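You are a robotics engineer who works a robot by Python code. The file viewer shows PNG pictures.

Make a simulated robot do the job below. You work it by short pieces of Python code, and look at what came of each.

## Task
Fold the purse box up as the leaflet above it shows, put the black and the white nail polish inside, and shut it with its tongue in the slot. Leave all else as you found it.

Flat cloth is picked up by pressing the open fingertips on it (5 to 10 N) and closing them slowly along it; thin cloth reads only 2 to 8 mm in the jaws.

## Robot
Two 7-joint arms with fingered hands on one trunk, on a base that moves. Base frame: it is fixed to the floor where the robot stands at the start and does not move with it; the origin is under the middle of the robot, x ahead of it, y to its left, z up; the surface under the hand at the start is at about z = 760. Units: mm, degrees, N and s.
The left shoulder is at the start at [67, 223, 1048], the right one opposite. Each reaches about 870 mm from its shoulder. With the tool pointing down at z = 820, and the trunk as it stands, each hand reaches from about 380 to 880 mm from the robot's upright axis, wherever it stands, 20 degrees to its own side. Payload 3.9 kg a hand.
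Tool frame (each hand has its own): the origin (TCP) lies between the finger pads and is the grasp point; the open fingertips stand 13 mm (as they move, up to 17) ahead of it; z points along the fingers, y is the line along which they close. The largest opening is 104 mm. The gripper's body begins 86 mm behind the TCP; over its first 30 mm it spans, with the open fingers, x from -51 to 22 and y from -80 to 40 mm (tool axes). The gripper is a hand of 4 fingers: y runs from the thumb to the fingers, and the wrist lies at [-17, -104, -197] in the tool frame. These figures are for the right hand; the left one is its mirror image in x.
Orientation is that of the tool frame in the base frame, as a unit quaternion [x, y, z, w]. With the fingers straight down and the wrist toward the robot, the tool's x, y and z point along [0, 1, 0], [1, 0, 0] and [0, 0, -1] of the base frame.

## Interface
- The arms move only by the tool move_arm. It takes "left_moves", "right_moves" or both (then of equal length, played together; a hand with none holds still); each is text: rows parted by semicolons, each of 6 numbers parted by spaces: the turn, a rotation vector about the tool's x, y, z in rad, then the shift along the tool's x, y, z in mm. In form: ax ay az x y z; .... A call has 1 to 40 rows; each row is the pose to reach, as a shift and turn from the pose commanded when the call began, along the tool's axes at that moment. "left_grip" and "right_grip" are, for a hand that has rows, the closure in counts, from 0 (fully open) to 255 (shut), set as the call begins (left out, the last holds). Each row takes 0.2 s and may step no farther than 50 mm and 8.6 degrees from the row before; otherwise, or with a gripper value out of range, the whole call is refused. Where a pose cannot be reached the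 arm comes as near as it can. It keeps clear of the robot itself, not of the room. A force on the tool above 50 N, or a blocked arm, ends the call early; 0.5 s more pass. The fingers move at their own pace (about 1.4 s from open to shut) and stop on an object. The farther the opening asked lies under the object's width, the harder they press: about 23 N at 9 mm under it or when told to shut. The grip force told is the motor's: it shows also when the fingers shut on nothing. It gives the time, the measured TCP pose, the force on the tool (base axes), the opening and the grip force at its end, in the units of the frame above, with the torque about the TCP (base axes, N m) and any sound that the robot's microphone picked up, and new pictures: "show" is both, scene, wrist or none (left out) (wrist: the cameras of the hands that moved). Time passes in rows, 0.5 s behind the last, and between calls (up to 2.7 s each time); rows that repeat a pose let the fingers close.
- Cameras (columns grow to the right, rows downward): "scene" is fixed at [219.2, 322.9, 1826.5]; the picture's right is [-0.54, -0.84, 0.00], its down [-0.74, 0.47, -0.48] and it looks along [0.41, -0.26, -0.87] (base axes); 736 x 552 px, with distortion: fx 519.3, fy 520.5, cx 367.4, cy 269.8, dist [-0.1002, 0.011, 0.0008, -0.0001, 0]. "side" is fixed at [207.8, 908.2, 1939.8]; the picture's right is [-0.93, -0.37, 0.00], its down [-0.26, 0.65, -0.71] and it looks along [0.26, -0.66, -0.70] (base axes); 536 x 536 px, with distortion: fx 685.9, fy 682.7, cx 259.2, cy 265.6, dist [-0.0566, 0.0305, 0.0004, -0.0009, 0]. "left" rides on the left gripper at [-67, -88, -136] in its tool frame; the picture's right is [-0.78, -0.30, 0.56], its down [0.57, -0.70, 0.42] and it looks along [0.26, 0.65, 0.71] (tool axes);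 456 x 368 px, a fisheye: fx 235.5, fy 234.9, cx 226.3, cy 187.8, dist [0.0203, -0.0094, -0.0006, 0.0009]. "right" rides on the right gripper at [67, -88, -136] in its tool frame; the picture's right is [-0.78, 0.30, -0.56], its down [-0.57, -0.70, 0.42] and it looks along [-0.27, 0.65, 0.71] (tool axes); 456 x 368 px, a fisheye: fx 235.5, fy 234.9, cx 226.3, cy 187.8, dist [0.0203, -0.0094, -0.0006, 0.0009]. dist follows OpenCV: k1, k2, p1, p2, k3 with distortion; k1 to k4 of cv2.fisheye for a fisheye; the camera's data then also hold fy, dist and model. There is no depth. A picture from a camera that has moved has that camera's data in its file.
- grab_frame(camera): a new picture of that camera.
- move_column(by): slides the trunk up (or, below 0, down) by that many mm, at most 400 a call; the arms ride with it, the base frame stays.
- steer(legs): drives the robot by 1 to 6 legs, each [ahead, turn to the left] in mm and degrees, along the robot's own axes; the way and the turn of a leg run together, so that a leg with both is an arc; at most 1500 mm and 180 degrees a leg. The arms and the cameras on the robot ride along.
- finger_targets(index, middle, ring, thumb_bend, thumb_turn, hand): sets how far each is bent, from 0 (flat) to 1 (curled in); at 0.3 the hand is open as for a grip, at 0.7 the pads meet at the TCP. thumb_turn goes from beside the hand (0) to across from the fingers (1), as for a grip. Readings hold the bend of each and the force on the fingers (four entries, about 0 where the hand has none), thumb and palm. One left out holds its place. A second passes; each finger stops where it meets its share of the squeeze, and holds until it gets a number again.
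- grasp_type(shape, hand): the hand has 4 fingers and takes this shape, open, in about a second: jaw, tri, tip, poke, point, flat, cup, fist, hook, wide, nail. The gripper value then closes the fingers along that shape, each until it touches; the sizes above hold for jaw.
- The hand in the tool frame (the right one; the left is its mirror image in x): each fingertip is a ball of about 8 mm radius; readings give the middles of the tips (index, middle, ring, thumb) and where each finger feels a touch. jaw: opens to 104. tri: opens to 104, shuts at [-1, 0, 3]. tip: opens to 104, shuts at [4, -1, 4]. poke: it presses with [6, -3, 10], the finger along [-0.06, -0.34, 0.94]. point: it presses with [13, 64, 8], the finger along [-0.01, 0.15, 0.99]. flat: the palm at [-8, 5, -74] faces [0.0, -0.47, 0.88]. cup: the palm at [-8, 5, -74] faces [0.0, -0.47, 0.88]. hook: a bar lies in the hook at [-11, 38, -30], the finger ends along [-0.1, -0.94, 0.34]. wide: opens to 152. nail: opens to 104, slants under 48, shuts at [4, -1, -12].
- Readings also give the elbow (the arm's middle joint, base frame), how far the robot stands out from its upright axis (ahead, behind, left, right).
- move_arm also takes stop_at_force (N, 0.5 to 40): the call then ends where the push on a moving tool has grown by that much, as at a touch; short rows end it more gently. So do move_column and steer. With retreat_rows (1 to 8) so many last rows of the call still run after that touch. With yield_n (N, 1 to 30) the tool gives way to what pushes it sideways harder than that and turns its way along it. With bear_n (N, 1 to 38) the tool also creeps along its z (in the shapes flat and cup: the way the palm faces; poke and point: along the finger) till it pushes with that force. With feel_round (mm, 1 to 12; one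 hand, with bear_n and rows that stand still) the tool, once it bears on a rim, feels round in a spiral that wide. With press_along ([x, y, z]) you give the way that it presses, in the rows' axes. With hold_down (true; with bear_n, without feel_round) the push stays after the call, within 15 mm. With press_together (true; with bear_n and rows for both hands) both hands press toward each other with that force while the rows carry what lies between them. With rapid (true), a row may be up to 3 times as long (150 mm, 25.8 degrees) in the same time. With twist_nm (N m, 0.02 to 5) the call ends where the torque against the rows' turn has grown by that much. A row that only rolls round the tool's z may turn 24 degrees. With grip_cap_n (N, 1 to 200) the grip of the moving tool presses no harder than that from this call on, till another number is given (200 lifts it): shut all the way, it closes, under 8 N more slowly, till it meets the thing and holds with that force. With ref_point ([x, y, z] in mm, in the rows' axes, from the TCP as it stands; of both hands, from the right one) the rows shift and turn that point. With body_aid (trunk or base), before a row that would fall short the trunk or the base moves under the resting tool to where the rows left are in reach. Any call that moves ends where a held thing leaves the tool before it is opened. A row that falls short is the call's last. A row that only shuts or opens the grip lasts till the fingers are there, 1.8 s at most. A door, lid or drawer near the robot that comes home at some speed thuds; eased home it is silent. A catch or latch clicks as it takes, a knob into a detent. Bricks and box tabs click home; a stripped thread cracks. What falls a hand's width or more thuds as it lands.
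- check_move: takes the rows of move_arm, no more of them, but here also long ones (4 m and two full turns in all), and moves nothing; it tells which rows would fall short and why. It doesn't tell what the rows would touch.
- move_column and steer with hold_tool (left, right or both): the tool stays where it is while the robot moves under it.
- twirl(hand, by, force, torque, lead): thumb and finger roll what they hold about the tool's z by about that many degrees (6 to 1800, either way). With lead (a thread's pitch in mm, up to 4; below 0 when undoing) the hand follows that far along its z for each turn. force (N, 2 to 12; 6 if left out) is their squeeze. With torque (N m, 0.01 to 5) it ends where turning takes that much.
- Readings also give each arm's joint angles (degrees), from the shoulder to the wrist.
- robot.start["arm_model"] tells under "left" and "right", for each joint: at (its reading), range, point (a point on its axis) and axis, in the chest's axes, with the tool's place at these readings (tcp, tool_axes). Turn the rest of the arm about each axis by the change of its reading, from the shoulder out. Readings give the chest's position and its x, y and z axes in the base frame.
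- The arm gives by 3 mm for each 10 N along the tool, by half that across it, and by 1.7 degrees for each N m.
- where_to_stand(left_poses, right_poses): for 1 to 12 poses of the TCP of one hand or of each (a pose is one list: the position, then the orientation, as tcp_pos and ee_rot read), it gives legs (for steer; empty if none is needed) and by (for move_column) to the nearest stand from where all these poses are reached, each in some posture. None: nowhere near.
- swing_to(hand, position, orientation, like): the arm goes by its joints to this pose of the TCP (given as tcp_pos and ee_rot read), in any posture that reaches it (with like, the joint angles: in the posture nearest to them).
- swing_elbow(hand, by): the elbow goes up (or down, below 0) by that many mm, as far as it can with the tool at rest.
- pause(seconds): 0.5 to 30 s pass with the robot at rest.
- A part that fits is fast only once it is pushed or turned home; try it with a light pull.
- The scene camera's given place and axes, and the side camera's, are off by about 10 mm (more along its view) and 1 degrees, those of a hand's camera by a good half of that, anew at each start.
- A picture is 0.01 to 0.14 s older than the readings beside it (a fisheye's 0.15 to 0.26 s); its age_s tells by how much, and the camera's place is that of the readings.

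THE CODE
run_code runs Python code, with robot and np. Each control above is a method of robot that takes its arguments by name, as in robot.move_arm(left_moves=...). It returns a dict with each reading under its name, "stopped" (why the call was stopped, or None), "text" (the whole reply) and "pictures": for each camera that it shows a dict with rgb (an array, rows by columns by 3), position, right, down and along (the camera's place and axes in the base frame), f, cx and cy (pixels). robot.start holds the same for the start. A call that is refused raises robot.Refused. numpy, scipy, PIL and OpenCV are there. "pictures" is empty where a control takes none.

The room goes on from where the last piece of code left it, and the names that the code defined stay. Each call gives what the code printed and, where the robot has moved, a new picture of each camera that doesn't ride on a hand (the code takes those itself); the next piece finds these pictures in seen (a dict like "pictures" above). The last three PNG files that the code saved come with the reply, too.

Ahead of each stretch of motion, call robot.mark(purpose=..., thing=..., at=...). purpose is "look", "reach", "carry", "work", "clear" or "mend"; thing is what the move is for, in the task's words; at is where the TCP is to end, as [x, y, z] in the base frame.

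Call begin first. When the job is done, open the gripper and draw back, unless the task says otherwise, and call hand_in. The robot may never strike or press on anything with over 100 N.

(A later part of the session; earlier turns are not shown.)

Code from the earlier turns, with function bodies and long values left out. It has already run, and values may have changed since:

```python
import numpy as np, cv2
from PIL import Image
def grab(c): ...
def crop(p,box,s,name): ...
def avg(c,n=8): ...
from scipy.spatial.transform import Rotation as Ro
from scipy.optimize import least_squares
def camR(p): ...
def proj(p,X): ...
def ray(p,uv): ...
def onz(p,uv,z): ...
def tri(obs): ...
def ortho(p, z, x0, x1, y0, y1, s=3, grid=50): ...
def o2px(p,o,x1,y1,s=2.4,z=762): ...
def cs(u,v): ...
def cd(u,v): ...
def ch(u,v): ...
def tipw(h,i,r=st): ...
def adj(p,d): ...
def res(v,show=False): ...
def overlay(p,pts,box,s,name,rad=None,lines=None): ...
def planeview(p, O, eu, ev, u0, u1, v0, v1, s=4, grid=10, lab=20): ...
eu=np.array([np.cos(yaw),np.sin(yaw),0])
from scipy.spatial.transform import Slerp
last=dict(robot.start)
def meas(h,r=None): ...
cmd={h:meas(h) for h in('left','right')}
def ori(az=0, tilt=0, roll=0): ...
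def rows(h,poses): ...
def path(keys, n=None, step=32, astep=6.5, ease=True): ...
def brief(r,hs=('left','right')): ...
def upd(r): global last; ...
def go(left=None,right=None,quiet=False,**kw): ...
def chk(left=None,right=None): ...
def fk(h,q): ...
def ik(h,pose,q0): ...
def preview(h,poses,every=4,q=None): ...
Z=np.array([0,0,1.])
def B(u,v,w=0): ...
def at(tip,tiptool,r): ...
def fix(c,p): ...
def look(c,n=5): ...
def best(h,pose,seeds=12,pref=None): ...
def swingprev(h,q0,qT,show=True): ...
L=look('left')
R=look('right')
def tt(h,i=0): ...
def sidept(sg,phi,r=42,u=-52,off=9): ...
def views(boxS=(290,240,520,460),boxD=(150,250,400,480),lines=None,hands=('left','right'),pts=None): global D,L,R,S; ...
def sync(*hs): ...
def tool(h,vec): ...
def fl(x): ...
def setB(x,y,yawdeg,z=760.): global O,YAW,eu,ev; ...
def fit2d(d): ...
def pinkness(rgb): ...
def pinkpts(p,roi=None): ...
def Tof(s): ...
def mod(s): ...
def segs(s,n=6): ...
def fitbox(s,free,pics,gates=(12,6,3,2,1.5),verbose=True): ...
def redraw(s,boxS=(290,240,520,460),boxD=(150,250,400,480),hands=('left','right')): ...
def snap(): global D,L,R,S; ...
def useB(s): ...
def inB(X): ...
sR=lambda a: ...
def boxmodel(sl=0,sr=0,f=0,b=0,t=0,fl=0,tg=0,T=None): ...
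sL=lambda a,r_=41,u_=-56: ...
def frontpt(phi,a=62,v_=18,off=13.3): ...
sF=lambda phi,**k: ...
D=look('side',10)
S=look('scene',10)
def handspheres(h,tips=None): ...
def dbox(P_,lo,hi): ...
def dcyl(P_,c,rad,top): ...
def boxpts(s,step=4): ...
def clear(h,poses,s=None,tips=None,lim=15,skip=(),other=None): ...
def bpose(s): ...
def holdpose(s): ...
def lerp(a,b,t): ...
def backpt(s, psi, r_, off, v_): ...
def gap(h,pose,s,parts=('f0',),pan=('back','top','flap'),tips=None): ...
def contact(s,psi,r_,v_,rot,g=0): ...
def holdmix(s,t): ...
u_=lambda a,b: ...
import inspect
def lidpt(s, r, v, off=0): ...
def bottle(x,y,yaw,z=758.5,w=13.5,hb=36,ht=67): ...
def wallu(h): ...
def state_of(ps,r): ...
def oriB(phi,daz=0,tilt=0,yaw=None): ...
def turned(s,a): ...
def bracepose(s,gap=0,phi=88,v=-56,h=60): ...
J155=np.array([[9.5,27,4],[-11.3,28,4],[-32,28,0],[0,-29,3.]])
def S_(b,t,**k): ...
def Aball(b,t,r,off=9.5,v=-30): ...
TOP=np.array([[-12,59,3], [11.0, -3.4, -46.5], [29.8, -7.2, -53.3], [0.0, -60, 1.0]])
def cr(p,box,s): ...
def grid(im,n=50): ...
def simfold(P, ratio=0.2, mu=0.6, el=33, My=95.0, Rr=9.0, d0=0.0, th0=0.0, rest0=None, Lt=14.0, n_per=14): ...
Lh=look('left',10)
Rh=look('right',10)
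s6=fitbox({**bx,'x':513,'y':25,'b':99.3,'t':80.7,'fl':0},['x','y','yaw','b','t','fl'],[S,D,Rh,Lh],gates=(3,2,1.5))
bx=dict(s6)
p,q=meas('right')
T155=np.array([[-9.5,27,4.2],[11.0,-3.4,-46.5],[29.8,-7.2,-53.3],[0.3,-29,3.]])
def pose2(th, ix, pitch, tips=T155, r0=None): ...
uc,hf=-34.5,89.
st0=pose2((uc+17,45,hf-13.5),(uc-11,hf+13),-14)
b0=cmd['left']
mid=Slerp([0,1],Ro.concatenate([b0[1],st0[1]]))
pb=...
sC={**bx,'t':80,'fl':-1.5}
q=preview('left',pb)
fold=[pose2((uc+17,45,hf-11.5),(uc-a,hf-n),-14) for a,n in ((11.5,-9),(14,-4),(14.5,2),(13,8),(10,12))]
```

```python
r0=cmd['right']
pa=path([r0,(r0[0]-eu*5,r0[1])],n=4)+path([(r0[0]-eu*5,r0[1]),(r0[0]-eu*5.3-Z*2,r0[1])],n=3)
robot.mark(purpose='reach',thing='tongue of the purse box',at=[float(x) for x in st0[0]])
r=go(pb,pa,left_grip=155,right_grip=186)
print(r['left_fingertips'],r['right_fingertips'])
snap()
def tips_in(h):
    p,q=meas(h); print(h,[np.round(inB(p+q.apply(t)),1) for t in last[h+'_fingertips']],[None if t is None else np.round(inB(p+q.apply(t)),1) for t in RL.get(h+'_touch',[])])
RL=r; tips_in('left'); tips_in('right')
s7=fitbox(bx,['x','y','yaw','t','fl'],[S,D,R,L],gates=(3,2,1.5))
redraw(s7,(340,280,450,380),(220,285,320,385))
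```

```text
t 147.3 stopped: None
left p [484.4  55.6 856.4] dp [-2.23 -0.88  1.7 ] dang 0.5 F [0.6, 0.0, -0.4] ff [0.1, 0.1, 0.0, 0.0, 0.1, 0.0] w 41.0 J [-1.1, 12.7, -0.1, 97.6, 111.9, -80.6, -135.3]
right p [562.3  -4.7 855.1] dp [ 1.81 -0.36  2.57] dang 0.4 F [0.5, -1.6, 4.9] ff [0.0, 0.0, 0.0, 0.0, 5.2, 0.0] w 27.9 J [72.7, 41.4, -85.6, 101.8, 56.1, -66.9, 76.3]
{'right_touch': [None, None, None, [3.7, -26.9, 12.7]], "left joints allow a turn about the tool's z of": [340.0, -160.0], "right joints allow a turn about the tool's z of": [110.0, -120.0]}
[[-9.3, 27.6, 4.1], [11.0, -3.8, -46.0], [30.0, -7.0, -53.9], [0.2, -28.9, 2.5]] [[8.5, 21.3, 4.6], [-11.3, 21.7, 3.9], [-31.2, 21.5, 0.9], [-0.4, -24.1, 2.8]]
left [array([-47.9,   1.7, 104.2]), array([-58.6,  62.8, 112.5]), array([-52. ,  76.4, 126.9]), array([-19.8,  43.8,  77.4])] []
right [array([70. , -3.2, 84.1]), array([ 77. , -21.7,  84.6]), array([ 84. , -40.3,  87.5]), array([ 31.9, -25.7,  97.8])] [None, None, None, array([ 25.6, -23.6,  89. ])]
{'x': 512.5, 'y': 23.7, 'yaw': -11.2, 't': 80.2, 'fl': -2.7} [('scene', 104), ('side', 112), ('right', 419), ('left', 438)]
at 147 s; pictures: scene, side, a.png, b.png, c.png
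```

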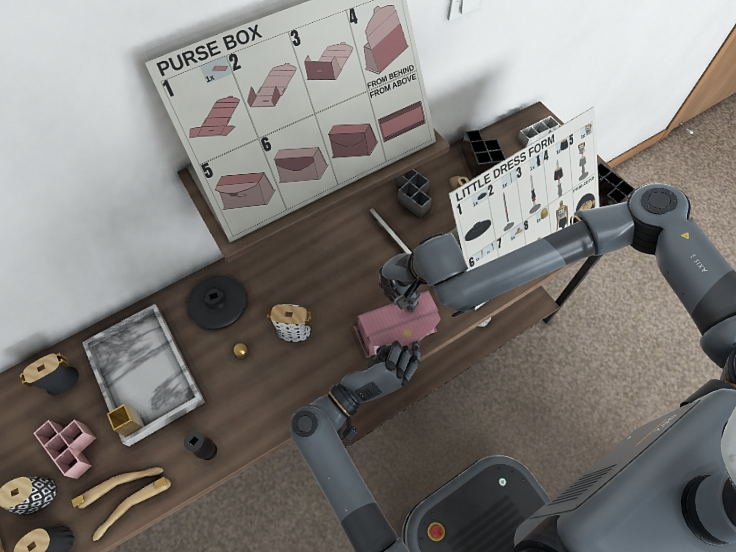

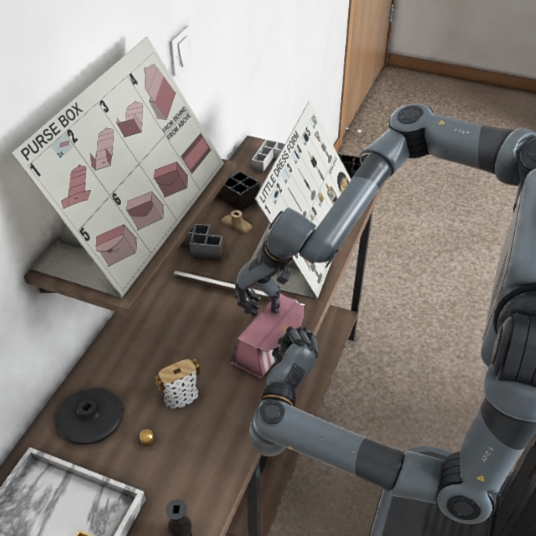

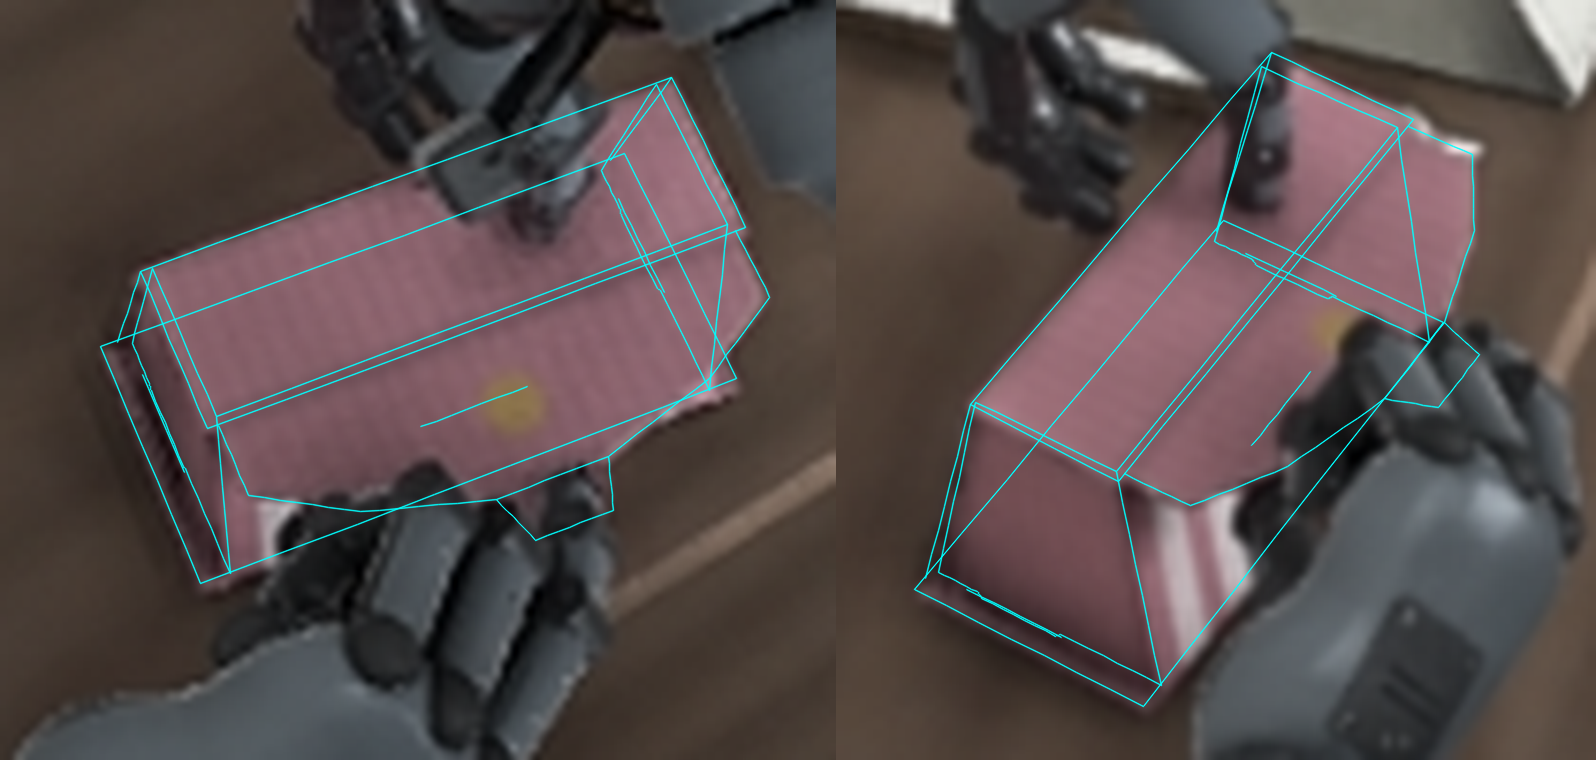

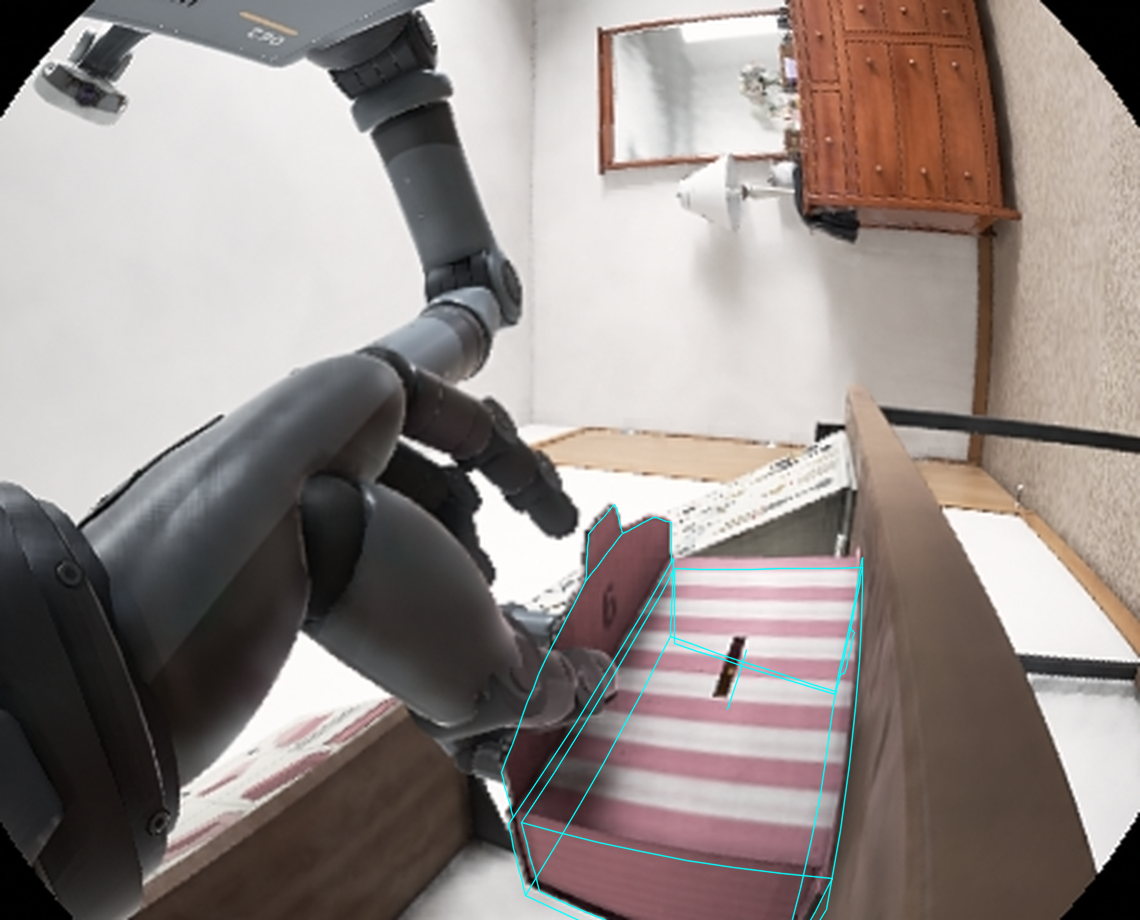

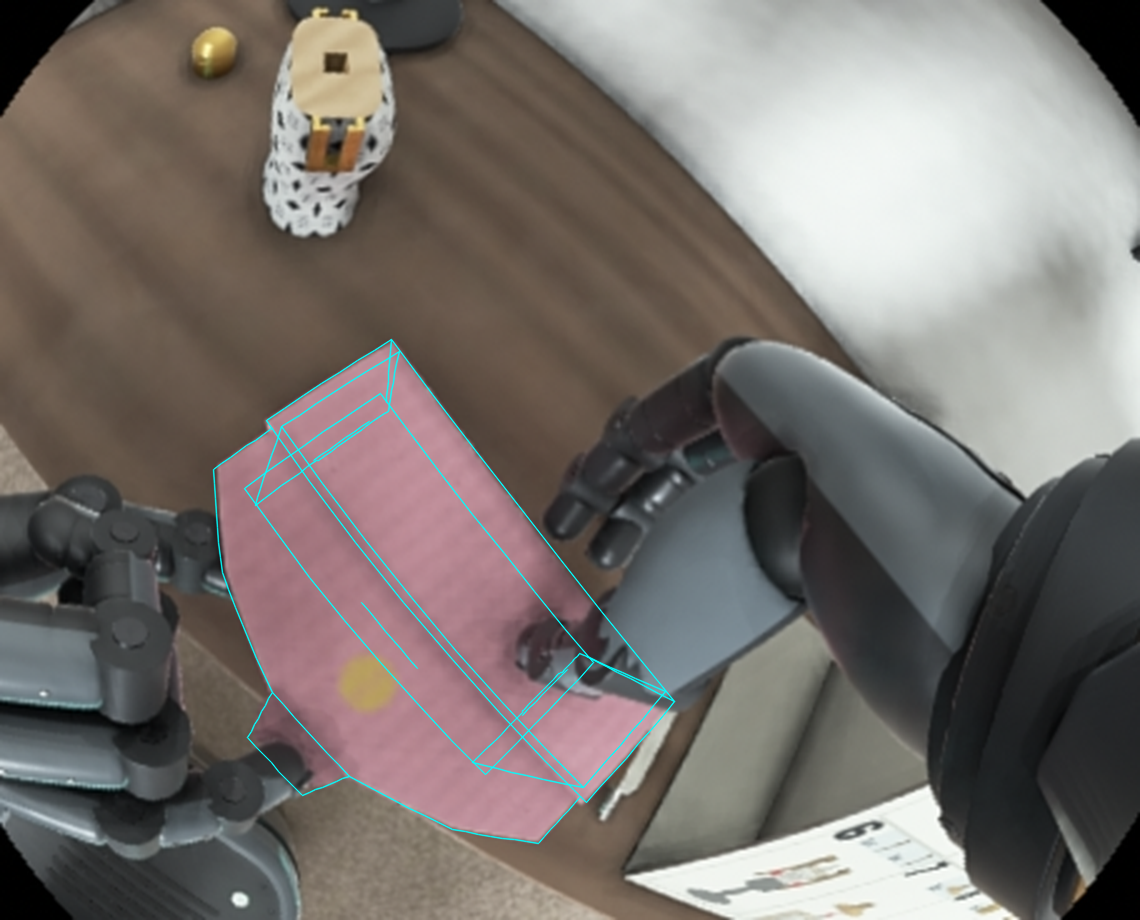

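```python
Lh=look('left',10); Rh=look('right',10)
pl_,ql=meas('left'); tw=[pl_+ql.apply(t) for t in last['left_fingertips']]
overlay(Lh,[tw[0],tw[3]],(190,170,290,300),8,'a.png',8,mod(s7)[-2:])
overlay(Rh,[tw[0],tw[3]],(60,190,170,340),7,'b.png',8,mod(s7)[-2:])
crop(Lh,(190,170,290,300),8,'c.png')
print([np.round(inB(x),1) for x in mod(s7)[-1]])
```

```text
[array([-34.7,  16.2,  88. ]), array([-48.7,  11.1,  88.2]), array([-48.5, -10.9,  88.2]), array([-34.5, -15.8,  88. ])]
at 147 s; pictures: a.png, b.png, c.png
```

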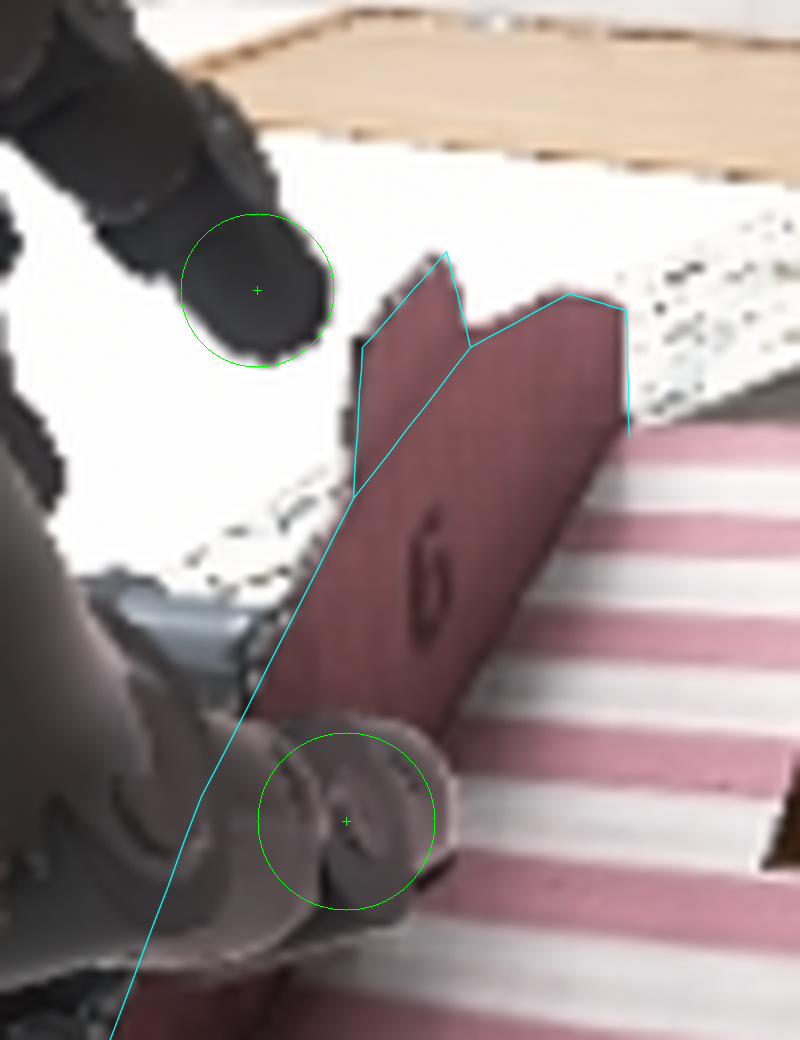

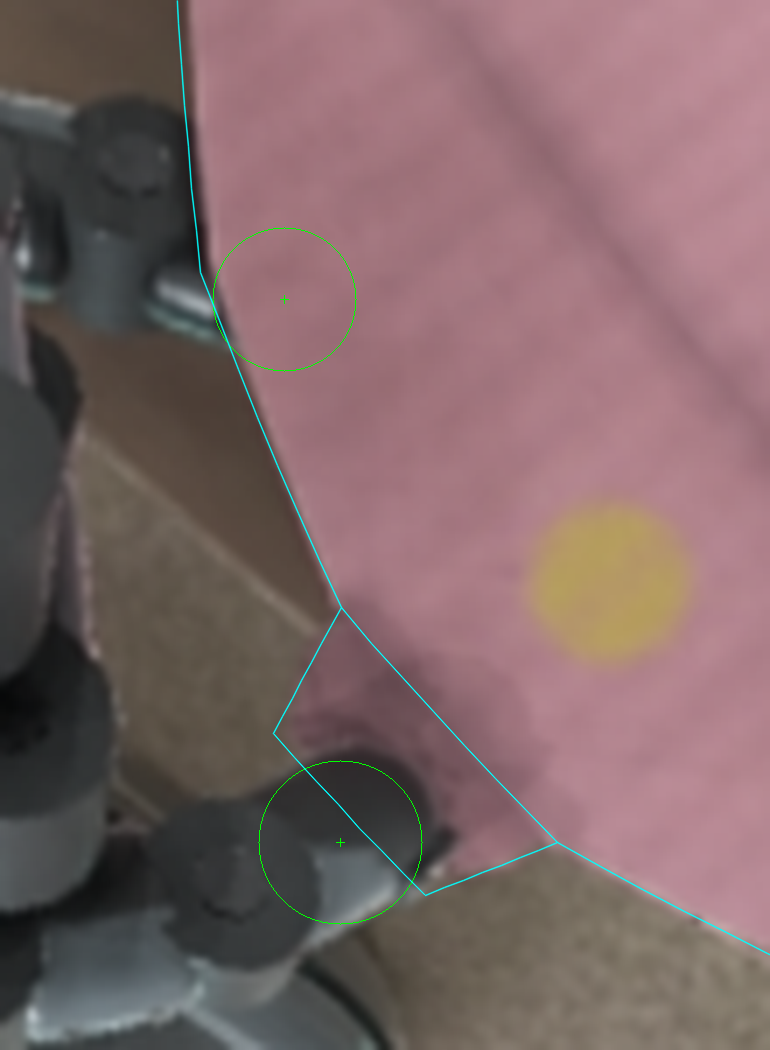

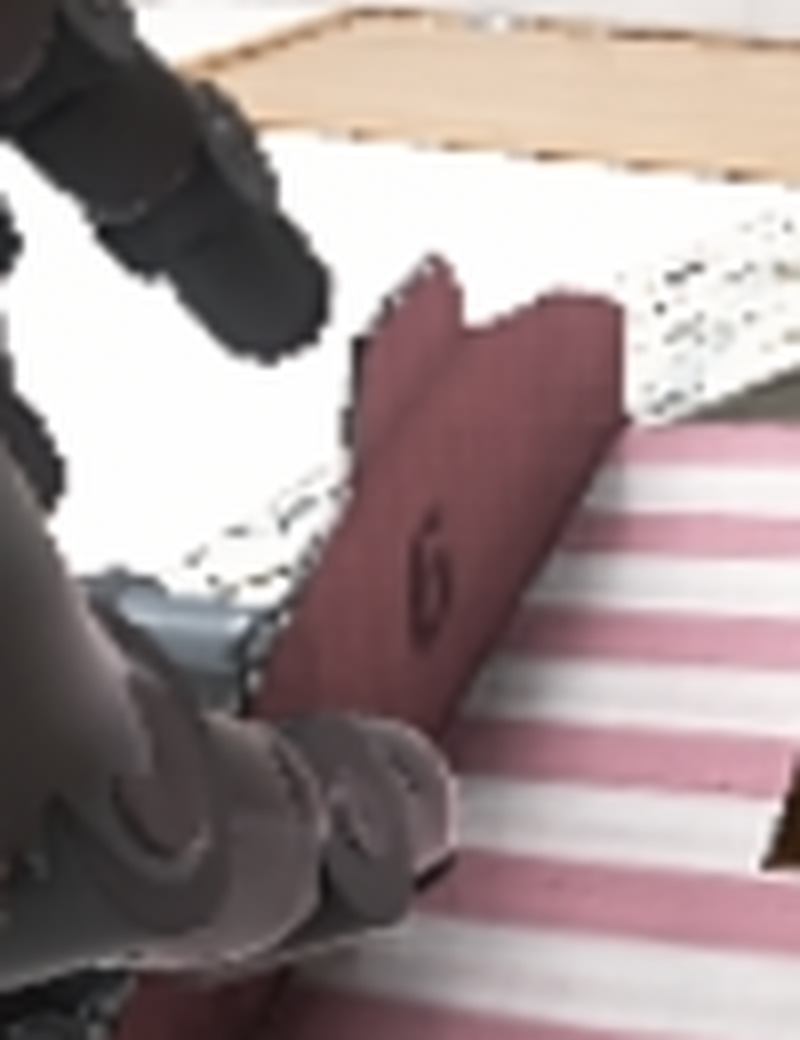

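```python
uc,hf=-34.5,88.5
keysF=[pose2((uc+17,45,76.5),(uc-a,hf-n),-14) for a,n in ((11,-8.5),(13,-3.5),(13.5,2.5),(11.7,8),(8,12))]
pf=path([cmd['left']]+keysF,n=12)
robot.mark(purpose='work',thing='tongue of the purse box',at=[float(x) for x in pf[-1][0]])
r=go(pf); RL=r
print(r['left_fingertips'],r['right_finger forces']); tips_in('left'); tips_in('right')
snap()
def closeups(s,boxL=(190,160,310,300),boxR=(60,190,190,340)):
    pl_,ql=meas('left'); tw=[pl_+ql.apply(t) for t in last['left_fingertips']]
    a=overlay(L,[tw[0]],boxL,7,None,7.5,mod(s)[-2:]); b=np.array(Image.fromarray(L['rgb']).crop(boxL).resize(a.shape[1::-1],Image.LANCZOS))
    Image.fromarray(np.hstack([a,b])).save('a.png')
    overlay(R,[tw[0]],boxR,7,'b.png',7.5,mod(s)[-2:])
closeups({**s7,'tg':90})
```

```text
t 150.2 stopped: None
left p [482.4  48.4 844.6] dp [-2.56 -1.33  1.66] dang 0.4 F [-3.8, 1.5, -0.5] ff [3.1, 0.0, 0.0, 0.1, 2.5, 0.0] w 38.2 J [-8.7, 13.5, -6.5, 112.7, 92.2, -68.9, -147.9]
{'left_touch': [[-4.3, 26.8, 13.6], None, None, [4.9, -28.1, -5.5]], 'right_touch': [None, None, None, [4.1, -24.5, 12.8]], "left joints allow a turn about the tool's z of": [250.0, -90.0]}
[[-8.8, 25.3, 4.3], [10.2, -4.1, -51.9], [30.6, -6.6, -58.7], [-1.8, -25.5, 2.1]] [0.0, 0.1, 0.1, 0.0, 6.9, 0.0]
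left [array([-43.9,  -6.3,  78.5]), array([-74.3,  46.2, 105.2]), array([-73. ,  52.4, 125.9]), array([-22.4,  40.3,  77. ])] [array([-35.2, -11.6,  80.9]), None, None, array([-25.9,  46.3,  84.7])]
right [array([69.6, -3.3, 84.6]), array([ 76.6, -21.9,  85.1]), array([ 83.6, -40.5,  88. ]), array([ 33.4, -25.5,  97.7])] [None, None, None, array([ 27.2, -22.6,  88.7])]
at 150 s; pictures: scene, side, a.png, b.png
```

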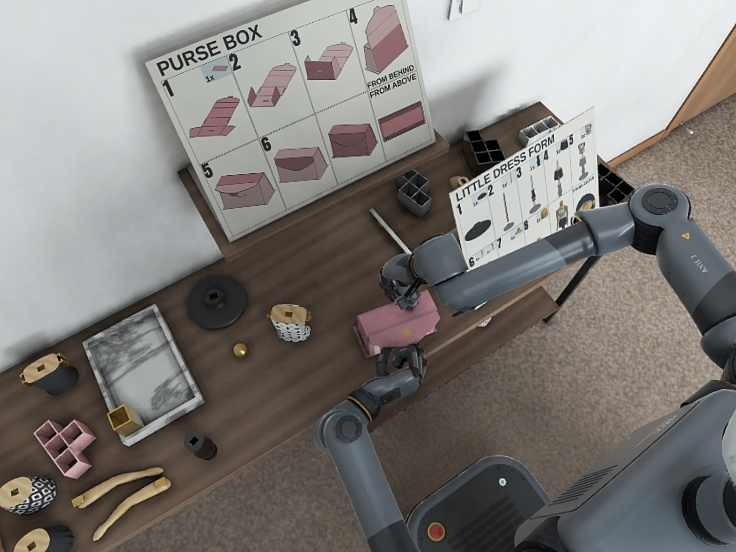

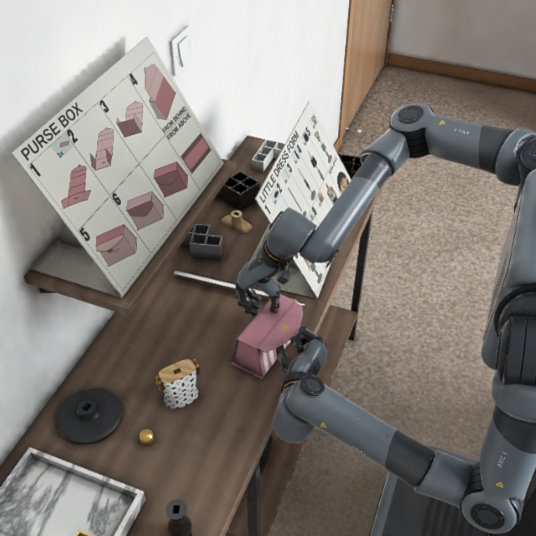

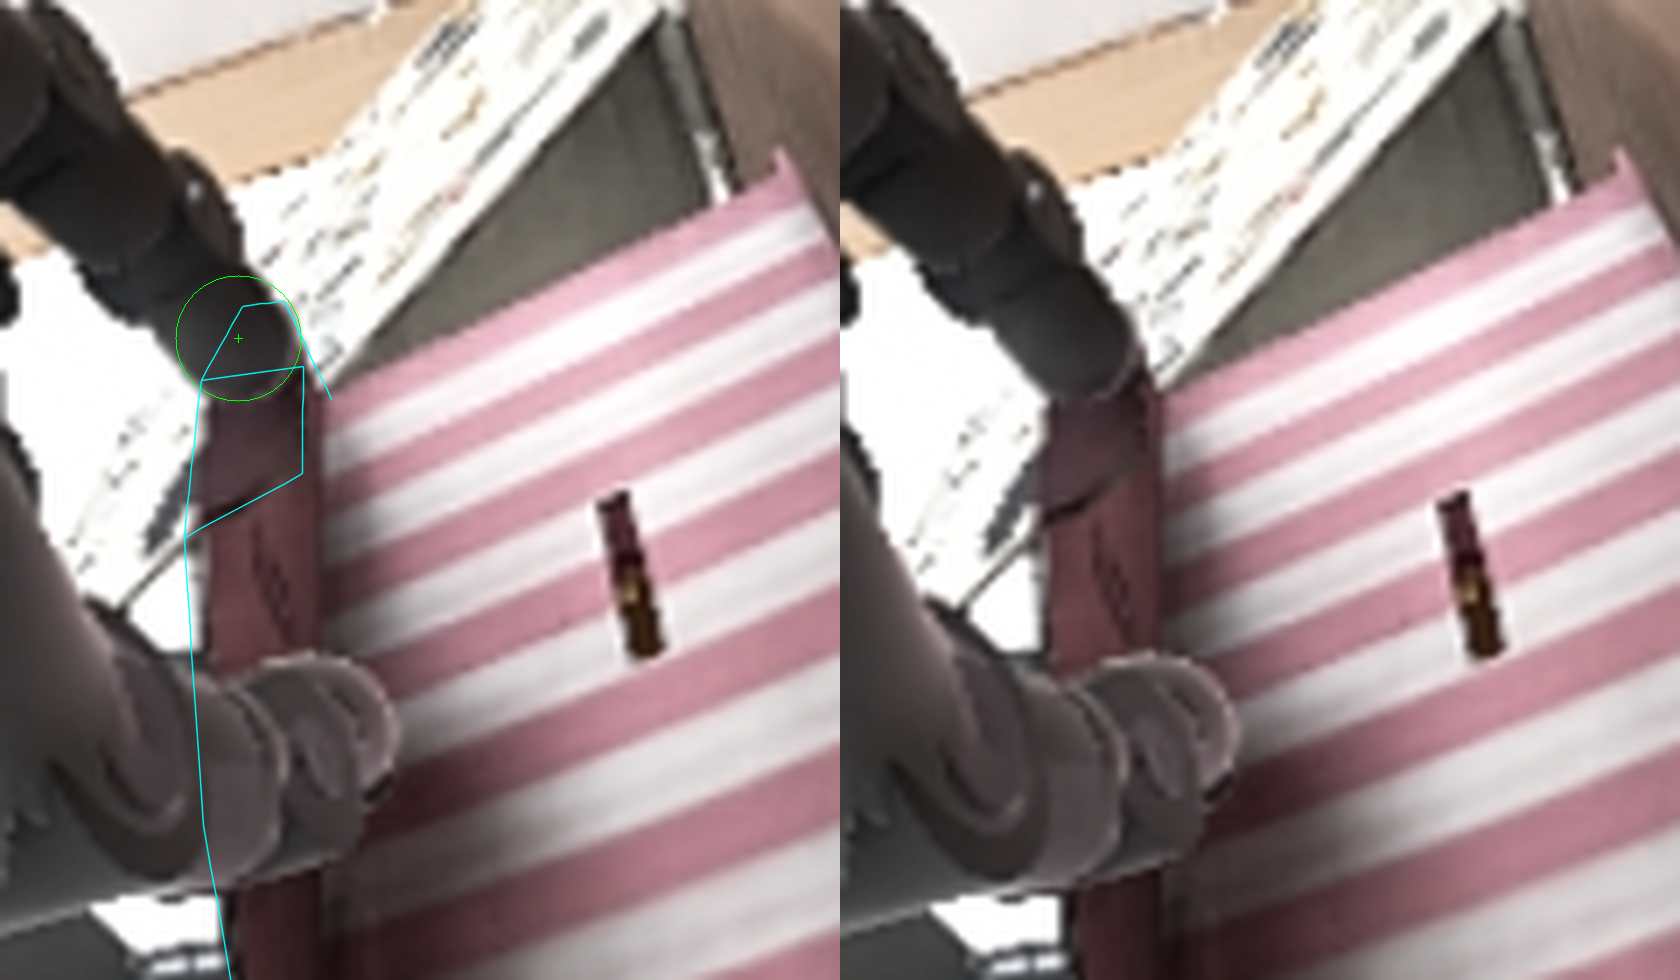

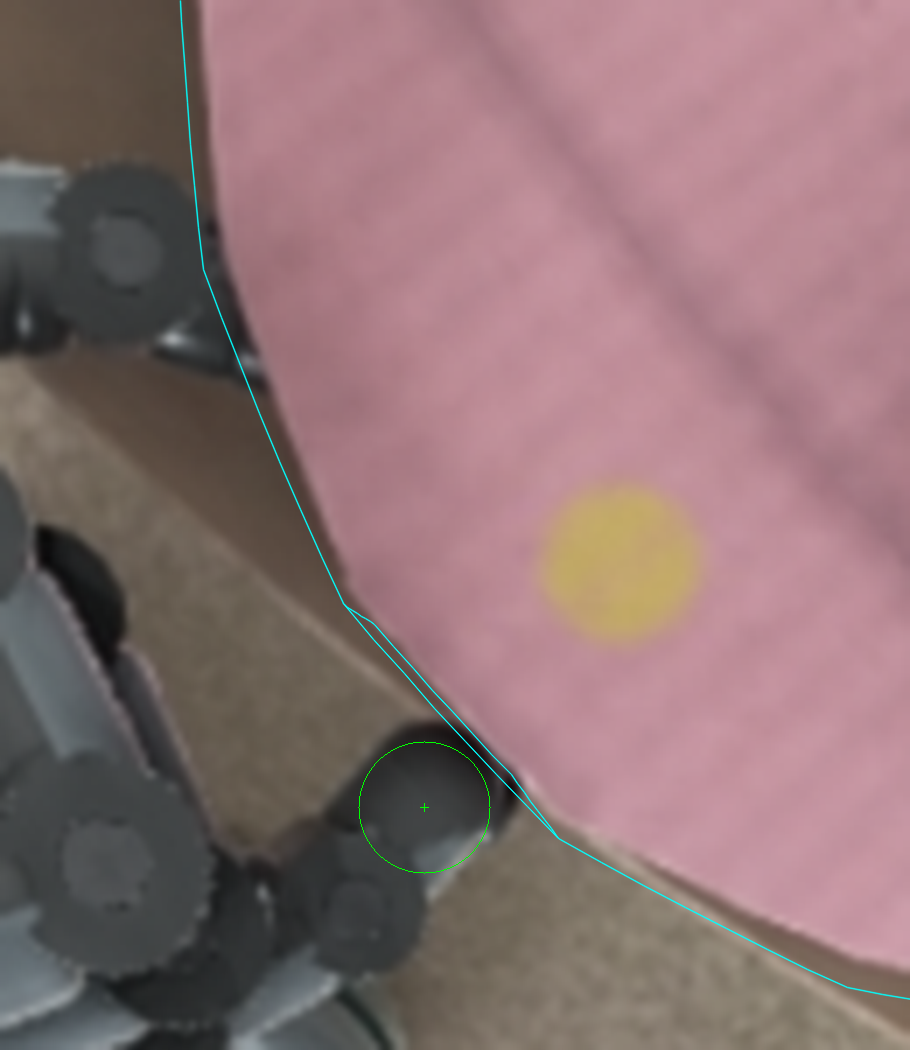

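```python
src=inspect.getsource(simfold).replace("d+=dq[0]; th+=dq[1];","d=min(d+dq[0],np.radians(4)); th+=dq[1];").replace('def simfold','def simfold2')
exec(src)
for P in ([(8.6,10,80),(7,13,80),(4.5,12,80),(3,9.5,80),(1.5,7.5,80)],[(8.6,10,80),(7,12.5,80),(4.5,12.5,80),(2.5,11,80),(1,9.5,80)],[(8.6,10,80),(6.5,11,80),(4.5,10,80),(3,8,80),(2,6,80)]):
    for mu in (0.15,0.5,1.0):
        o=simfold2(P,0.2,mu,Rr=8.5,d0=3,th0=86,rest0=(0,53),Lt=13.5,n_per=12); print(mu,[(a,b,float(c)) for a,b,c in o[0]],o[1:])
    print()
Lh=look('left',12)
im=cv2.resize(Lh['rgb'][200:250,205:250].astype(np.float32),None,fx=20,fy=20,interpolation=cv2.INTER_CUBIC)
im=np.clip((np.clip(im,0,255)/255)**0.55*330,0,255).astype(np.uint8)
Image.fromarray(im).save('a.png')
print(inB(Lh['position']),np.round([inB(meas('left')[0]+meas('left')[1].apply(v))-inB(meas('left')[0]) for v in np.eye(3)],2))
```

```text
0.15 [(4, 94, 2.2), (0, 111, 2.0), (-4, 120, 1.8), (-8, 127, 1.7)] (0, 95)
0.5 [(4, 94, 2.2), (4, 115, 3.3), (-1, 126, 2.7), (-5, 133, 2.6)] (0, 101)
1.0 [(4, 94, 2.2), (4, 115, 3.4), (2, 139, 6.5), (-3, 141, 3.3)] (0, 110)

0.15 [(4, 95, 2.3), (2, 109, 11.2), (-4, 120, 1.6), (-6, 127, 1.6)] (0, 94)
0.5 [(4, 95, 2.3), (4, 114, 3.1), (0, 126, 2.5), (-3, 132, 2.1)] (0, 99)
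1.0 [(4, 95, 2.3), (4, 114, 3.1), (3, 138, 5.2), (-1, 141, 3.4)] (0, 109)

0.15 [(4, 100, 4.8), (-2, 114, 2.1), (-6, 122, 1.9), (-9, 127, 1.9)] (0, 94)
0.5 [(4, 101, 3.3), (2, 121, 4.0), (-3, 127, 2.6), (-6, 133, 2.5)] (0, 100)
1.0 [(4, 101, 3.3), (4, 130, 9.8), (-1, 139, 5.0), (-4, 142, 4.0)] (0, 110)

[-137.06  157.95   33.45] [[ 0.29  0.05  0.95]
 [-0.42 -0.89  0.17]
 [ 0.86 -0.45 -0.24]]
at 150 s; pictures: a.png
```

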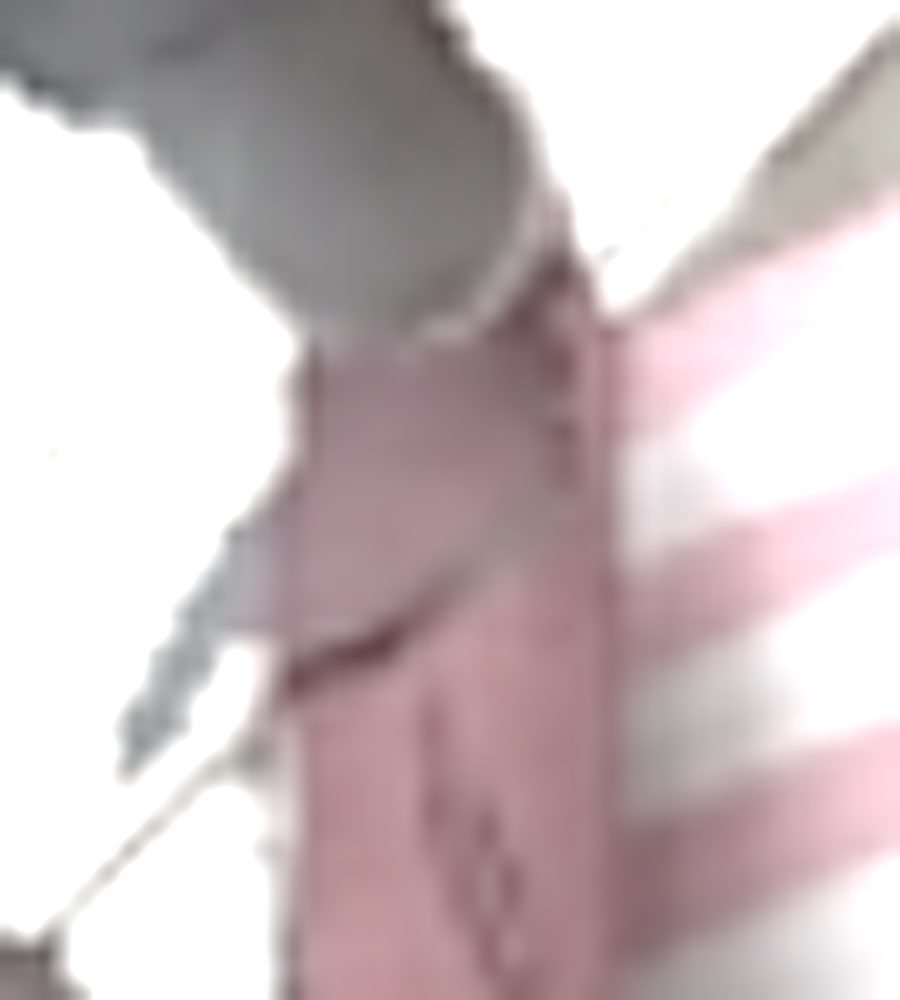

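```python
keysF=[pose2((uc+17+du,45+dv,th),(u,h),-14) for du,dv,th,u,h in ((1,1.5,76,-40.9,73.7),(3,3,75.5,-38.7,74.4),(4.5,4,75.5,-37.2,76.6))]
pf=path([cmd['left']]+keysF,n=7)
r=go(pf); RL=r
print(r['left_fingertips'],r['right_finger forces']); tips_in('left'); tips_in('right')
snap(); closeups({**s7,'tg':122,'fl':-6})
def zoomL(box=(200,190,260,255),s=16,name='c.png',lines=None,n=12):
    global Lh
    Lh=look('left',n)
    im=cv2.resize(Lh['rgb'][box[1]:box[3],box[0]:box[2]].astype(np.float32),None,fx=s,fy=s,interpolation=cv2.INTER_CUBIC)
    im=np.clip((np.clip(im,0,255)/255)**0.6*310,0,255).astype(np.uint8); Image.fromarray(im).save(name)
zoomL()
```

```text
t 152.0 stopped: None
left p [490.   52.1 842.3] dp [-0.56 -0.45 -0.19] dang 0.3 F [-2.3, 0.2, -0.5] ff [1.9, 0.1, 0.1, 0.0, 0.0, 0.1] w 39.2 J [-8.4, 13.0, -5.8, 111.6, 92.7, -68.3, -148.2]
{'left_touch': [[-5.2, 30.4, 12.6], None, None, None], 'right_touch': [None, None, None, [3.6, -26.2, 13.4]], "left joints allow a turn about the tool's z of": [250.0, -80.0]}
[[-9.2, 27.9, 4.8], [11.2, -3.9, -45.7], [30.2, -7.1, -54.1], [-0.6, -29.0, 2.7]] [0.0, 0.1, 0.0, 0.0, 6.0, 0.0]
left [array([-37.4,  -4. ,  76.6]), array([-62.5,  47.9, 102.1]), array([-62.9,  55.8, 121.6]), array([-13.9,  48.5,  74.6])] [array([-30.5,  -9.4,  79.1]), None, None, None]
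right [array([70.3, -3.2, 84.2]), array([ 77.3, -21.7,  84.7]), array([ 84.3, -40.4,  87.6]), array([ 32.6, -24.2,  97.3])] [None, None, None, array([ 26.4, -23.5,  88.2])]
at 152 s; pictures: scene, side, a.png, b.png, c.png
```

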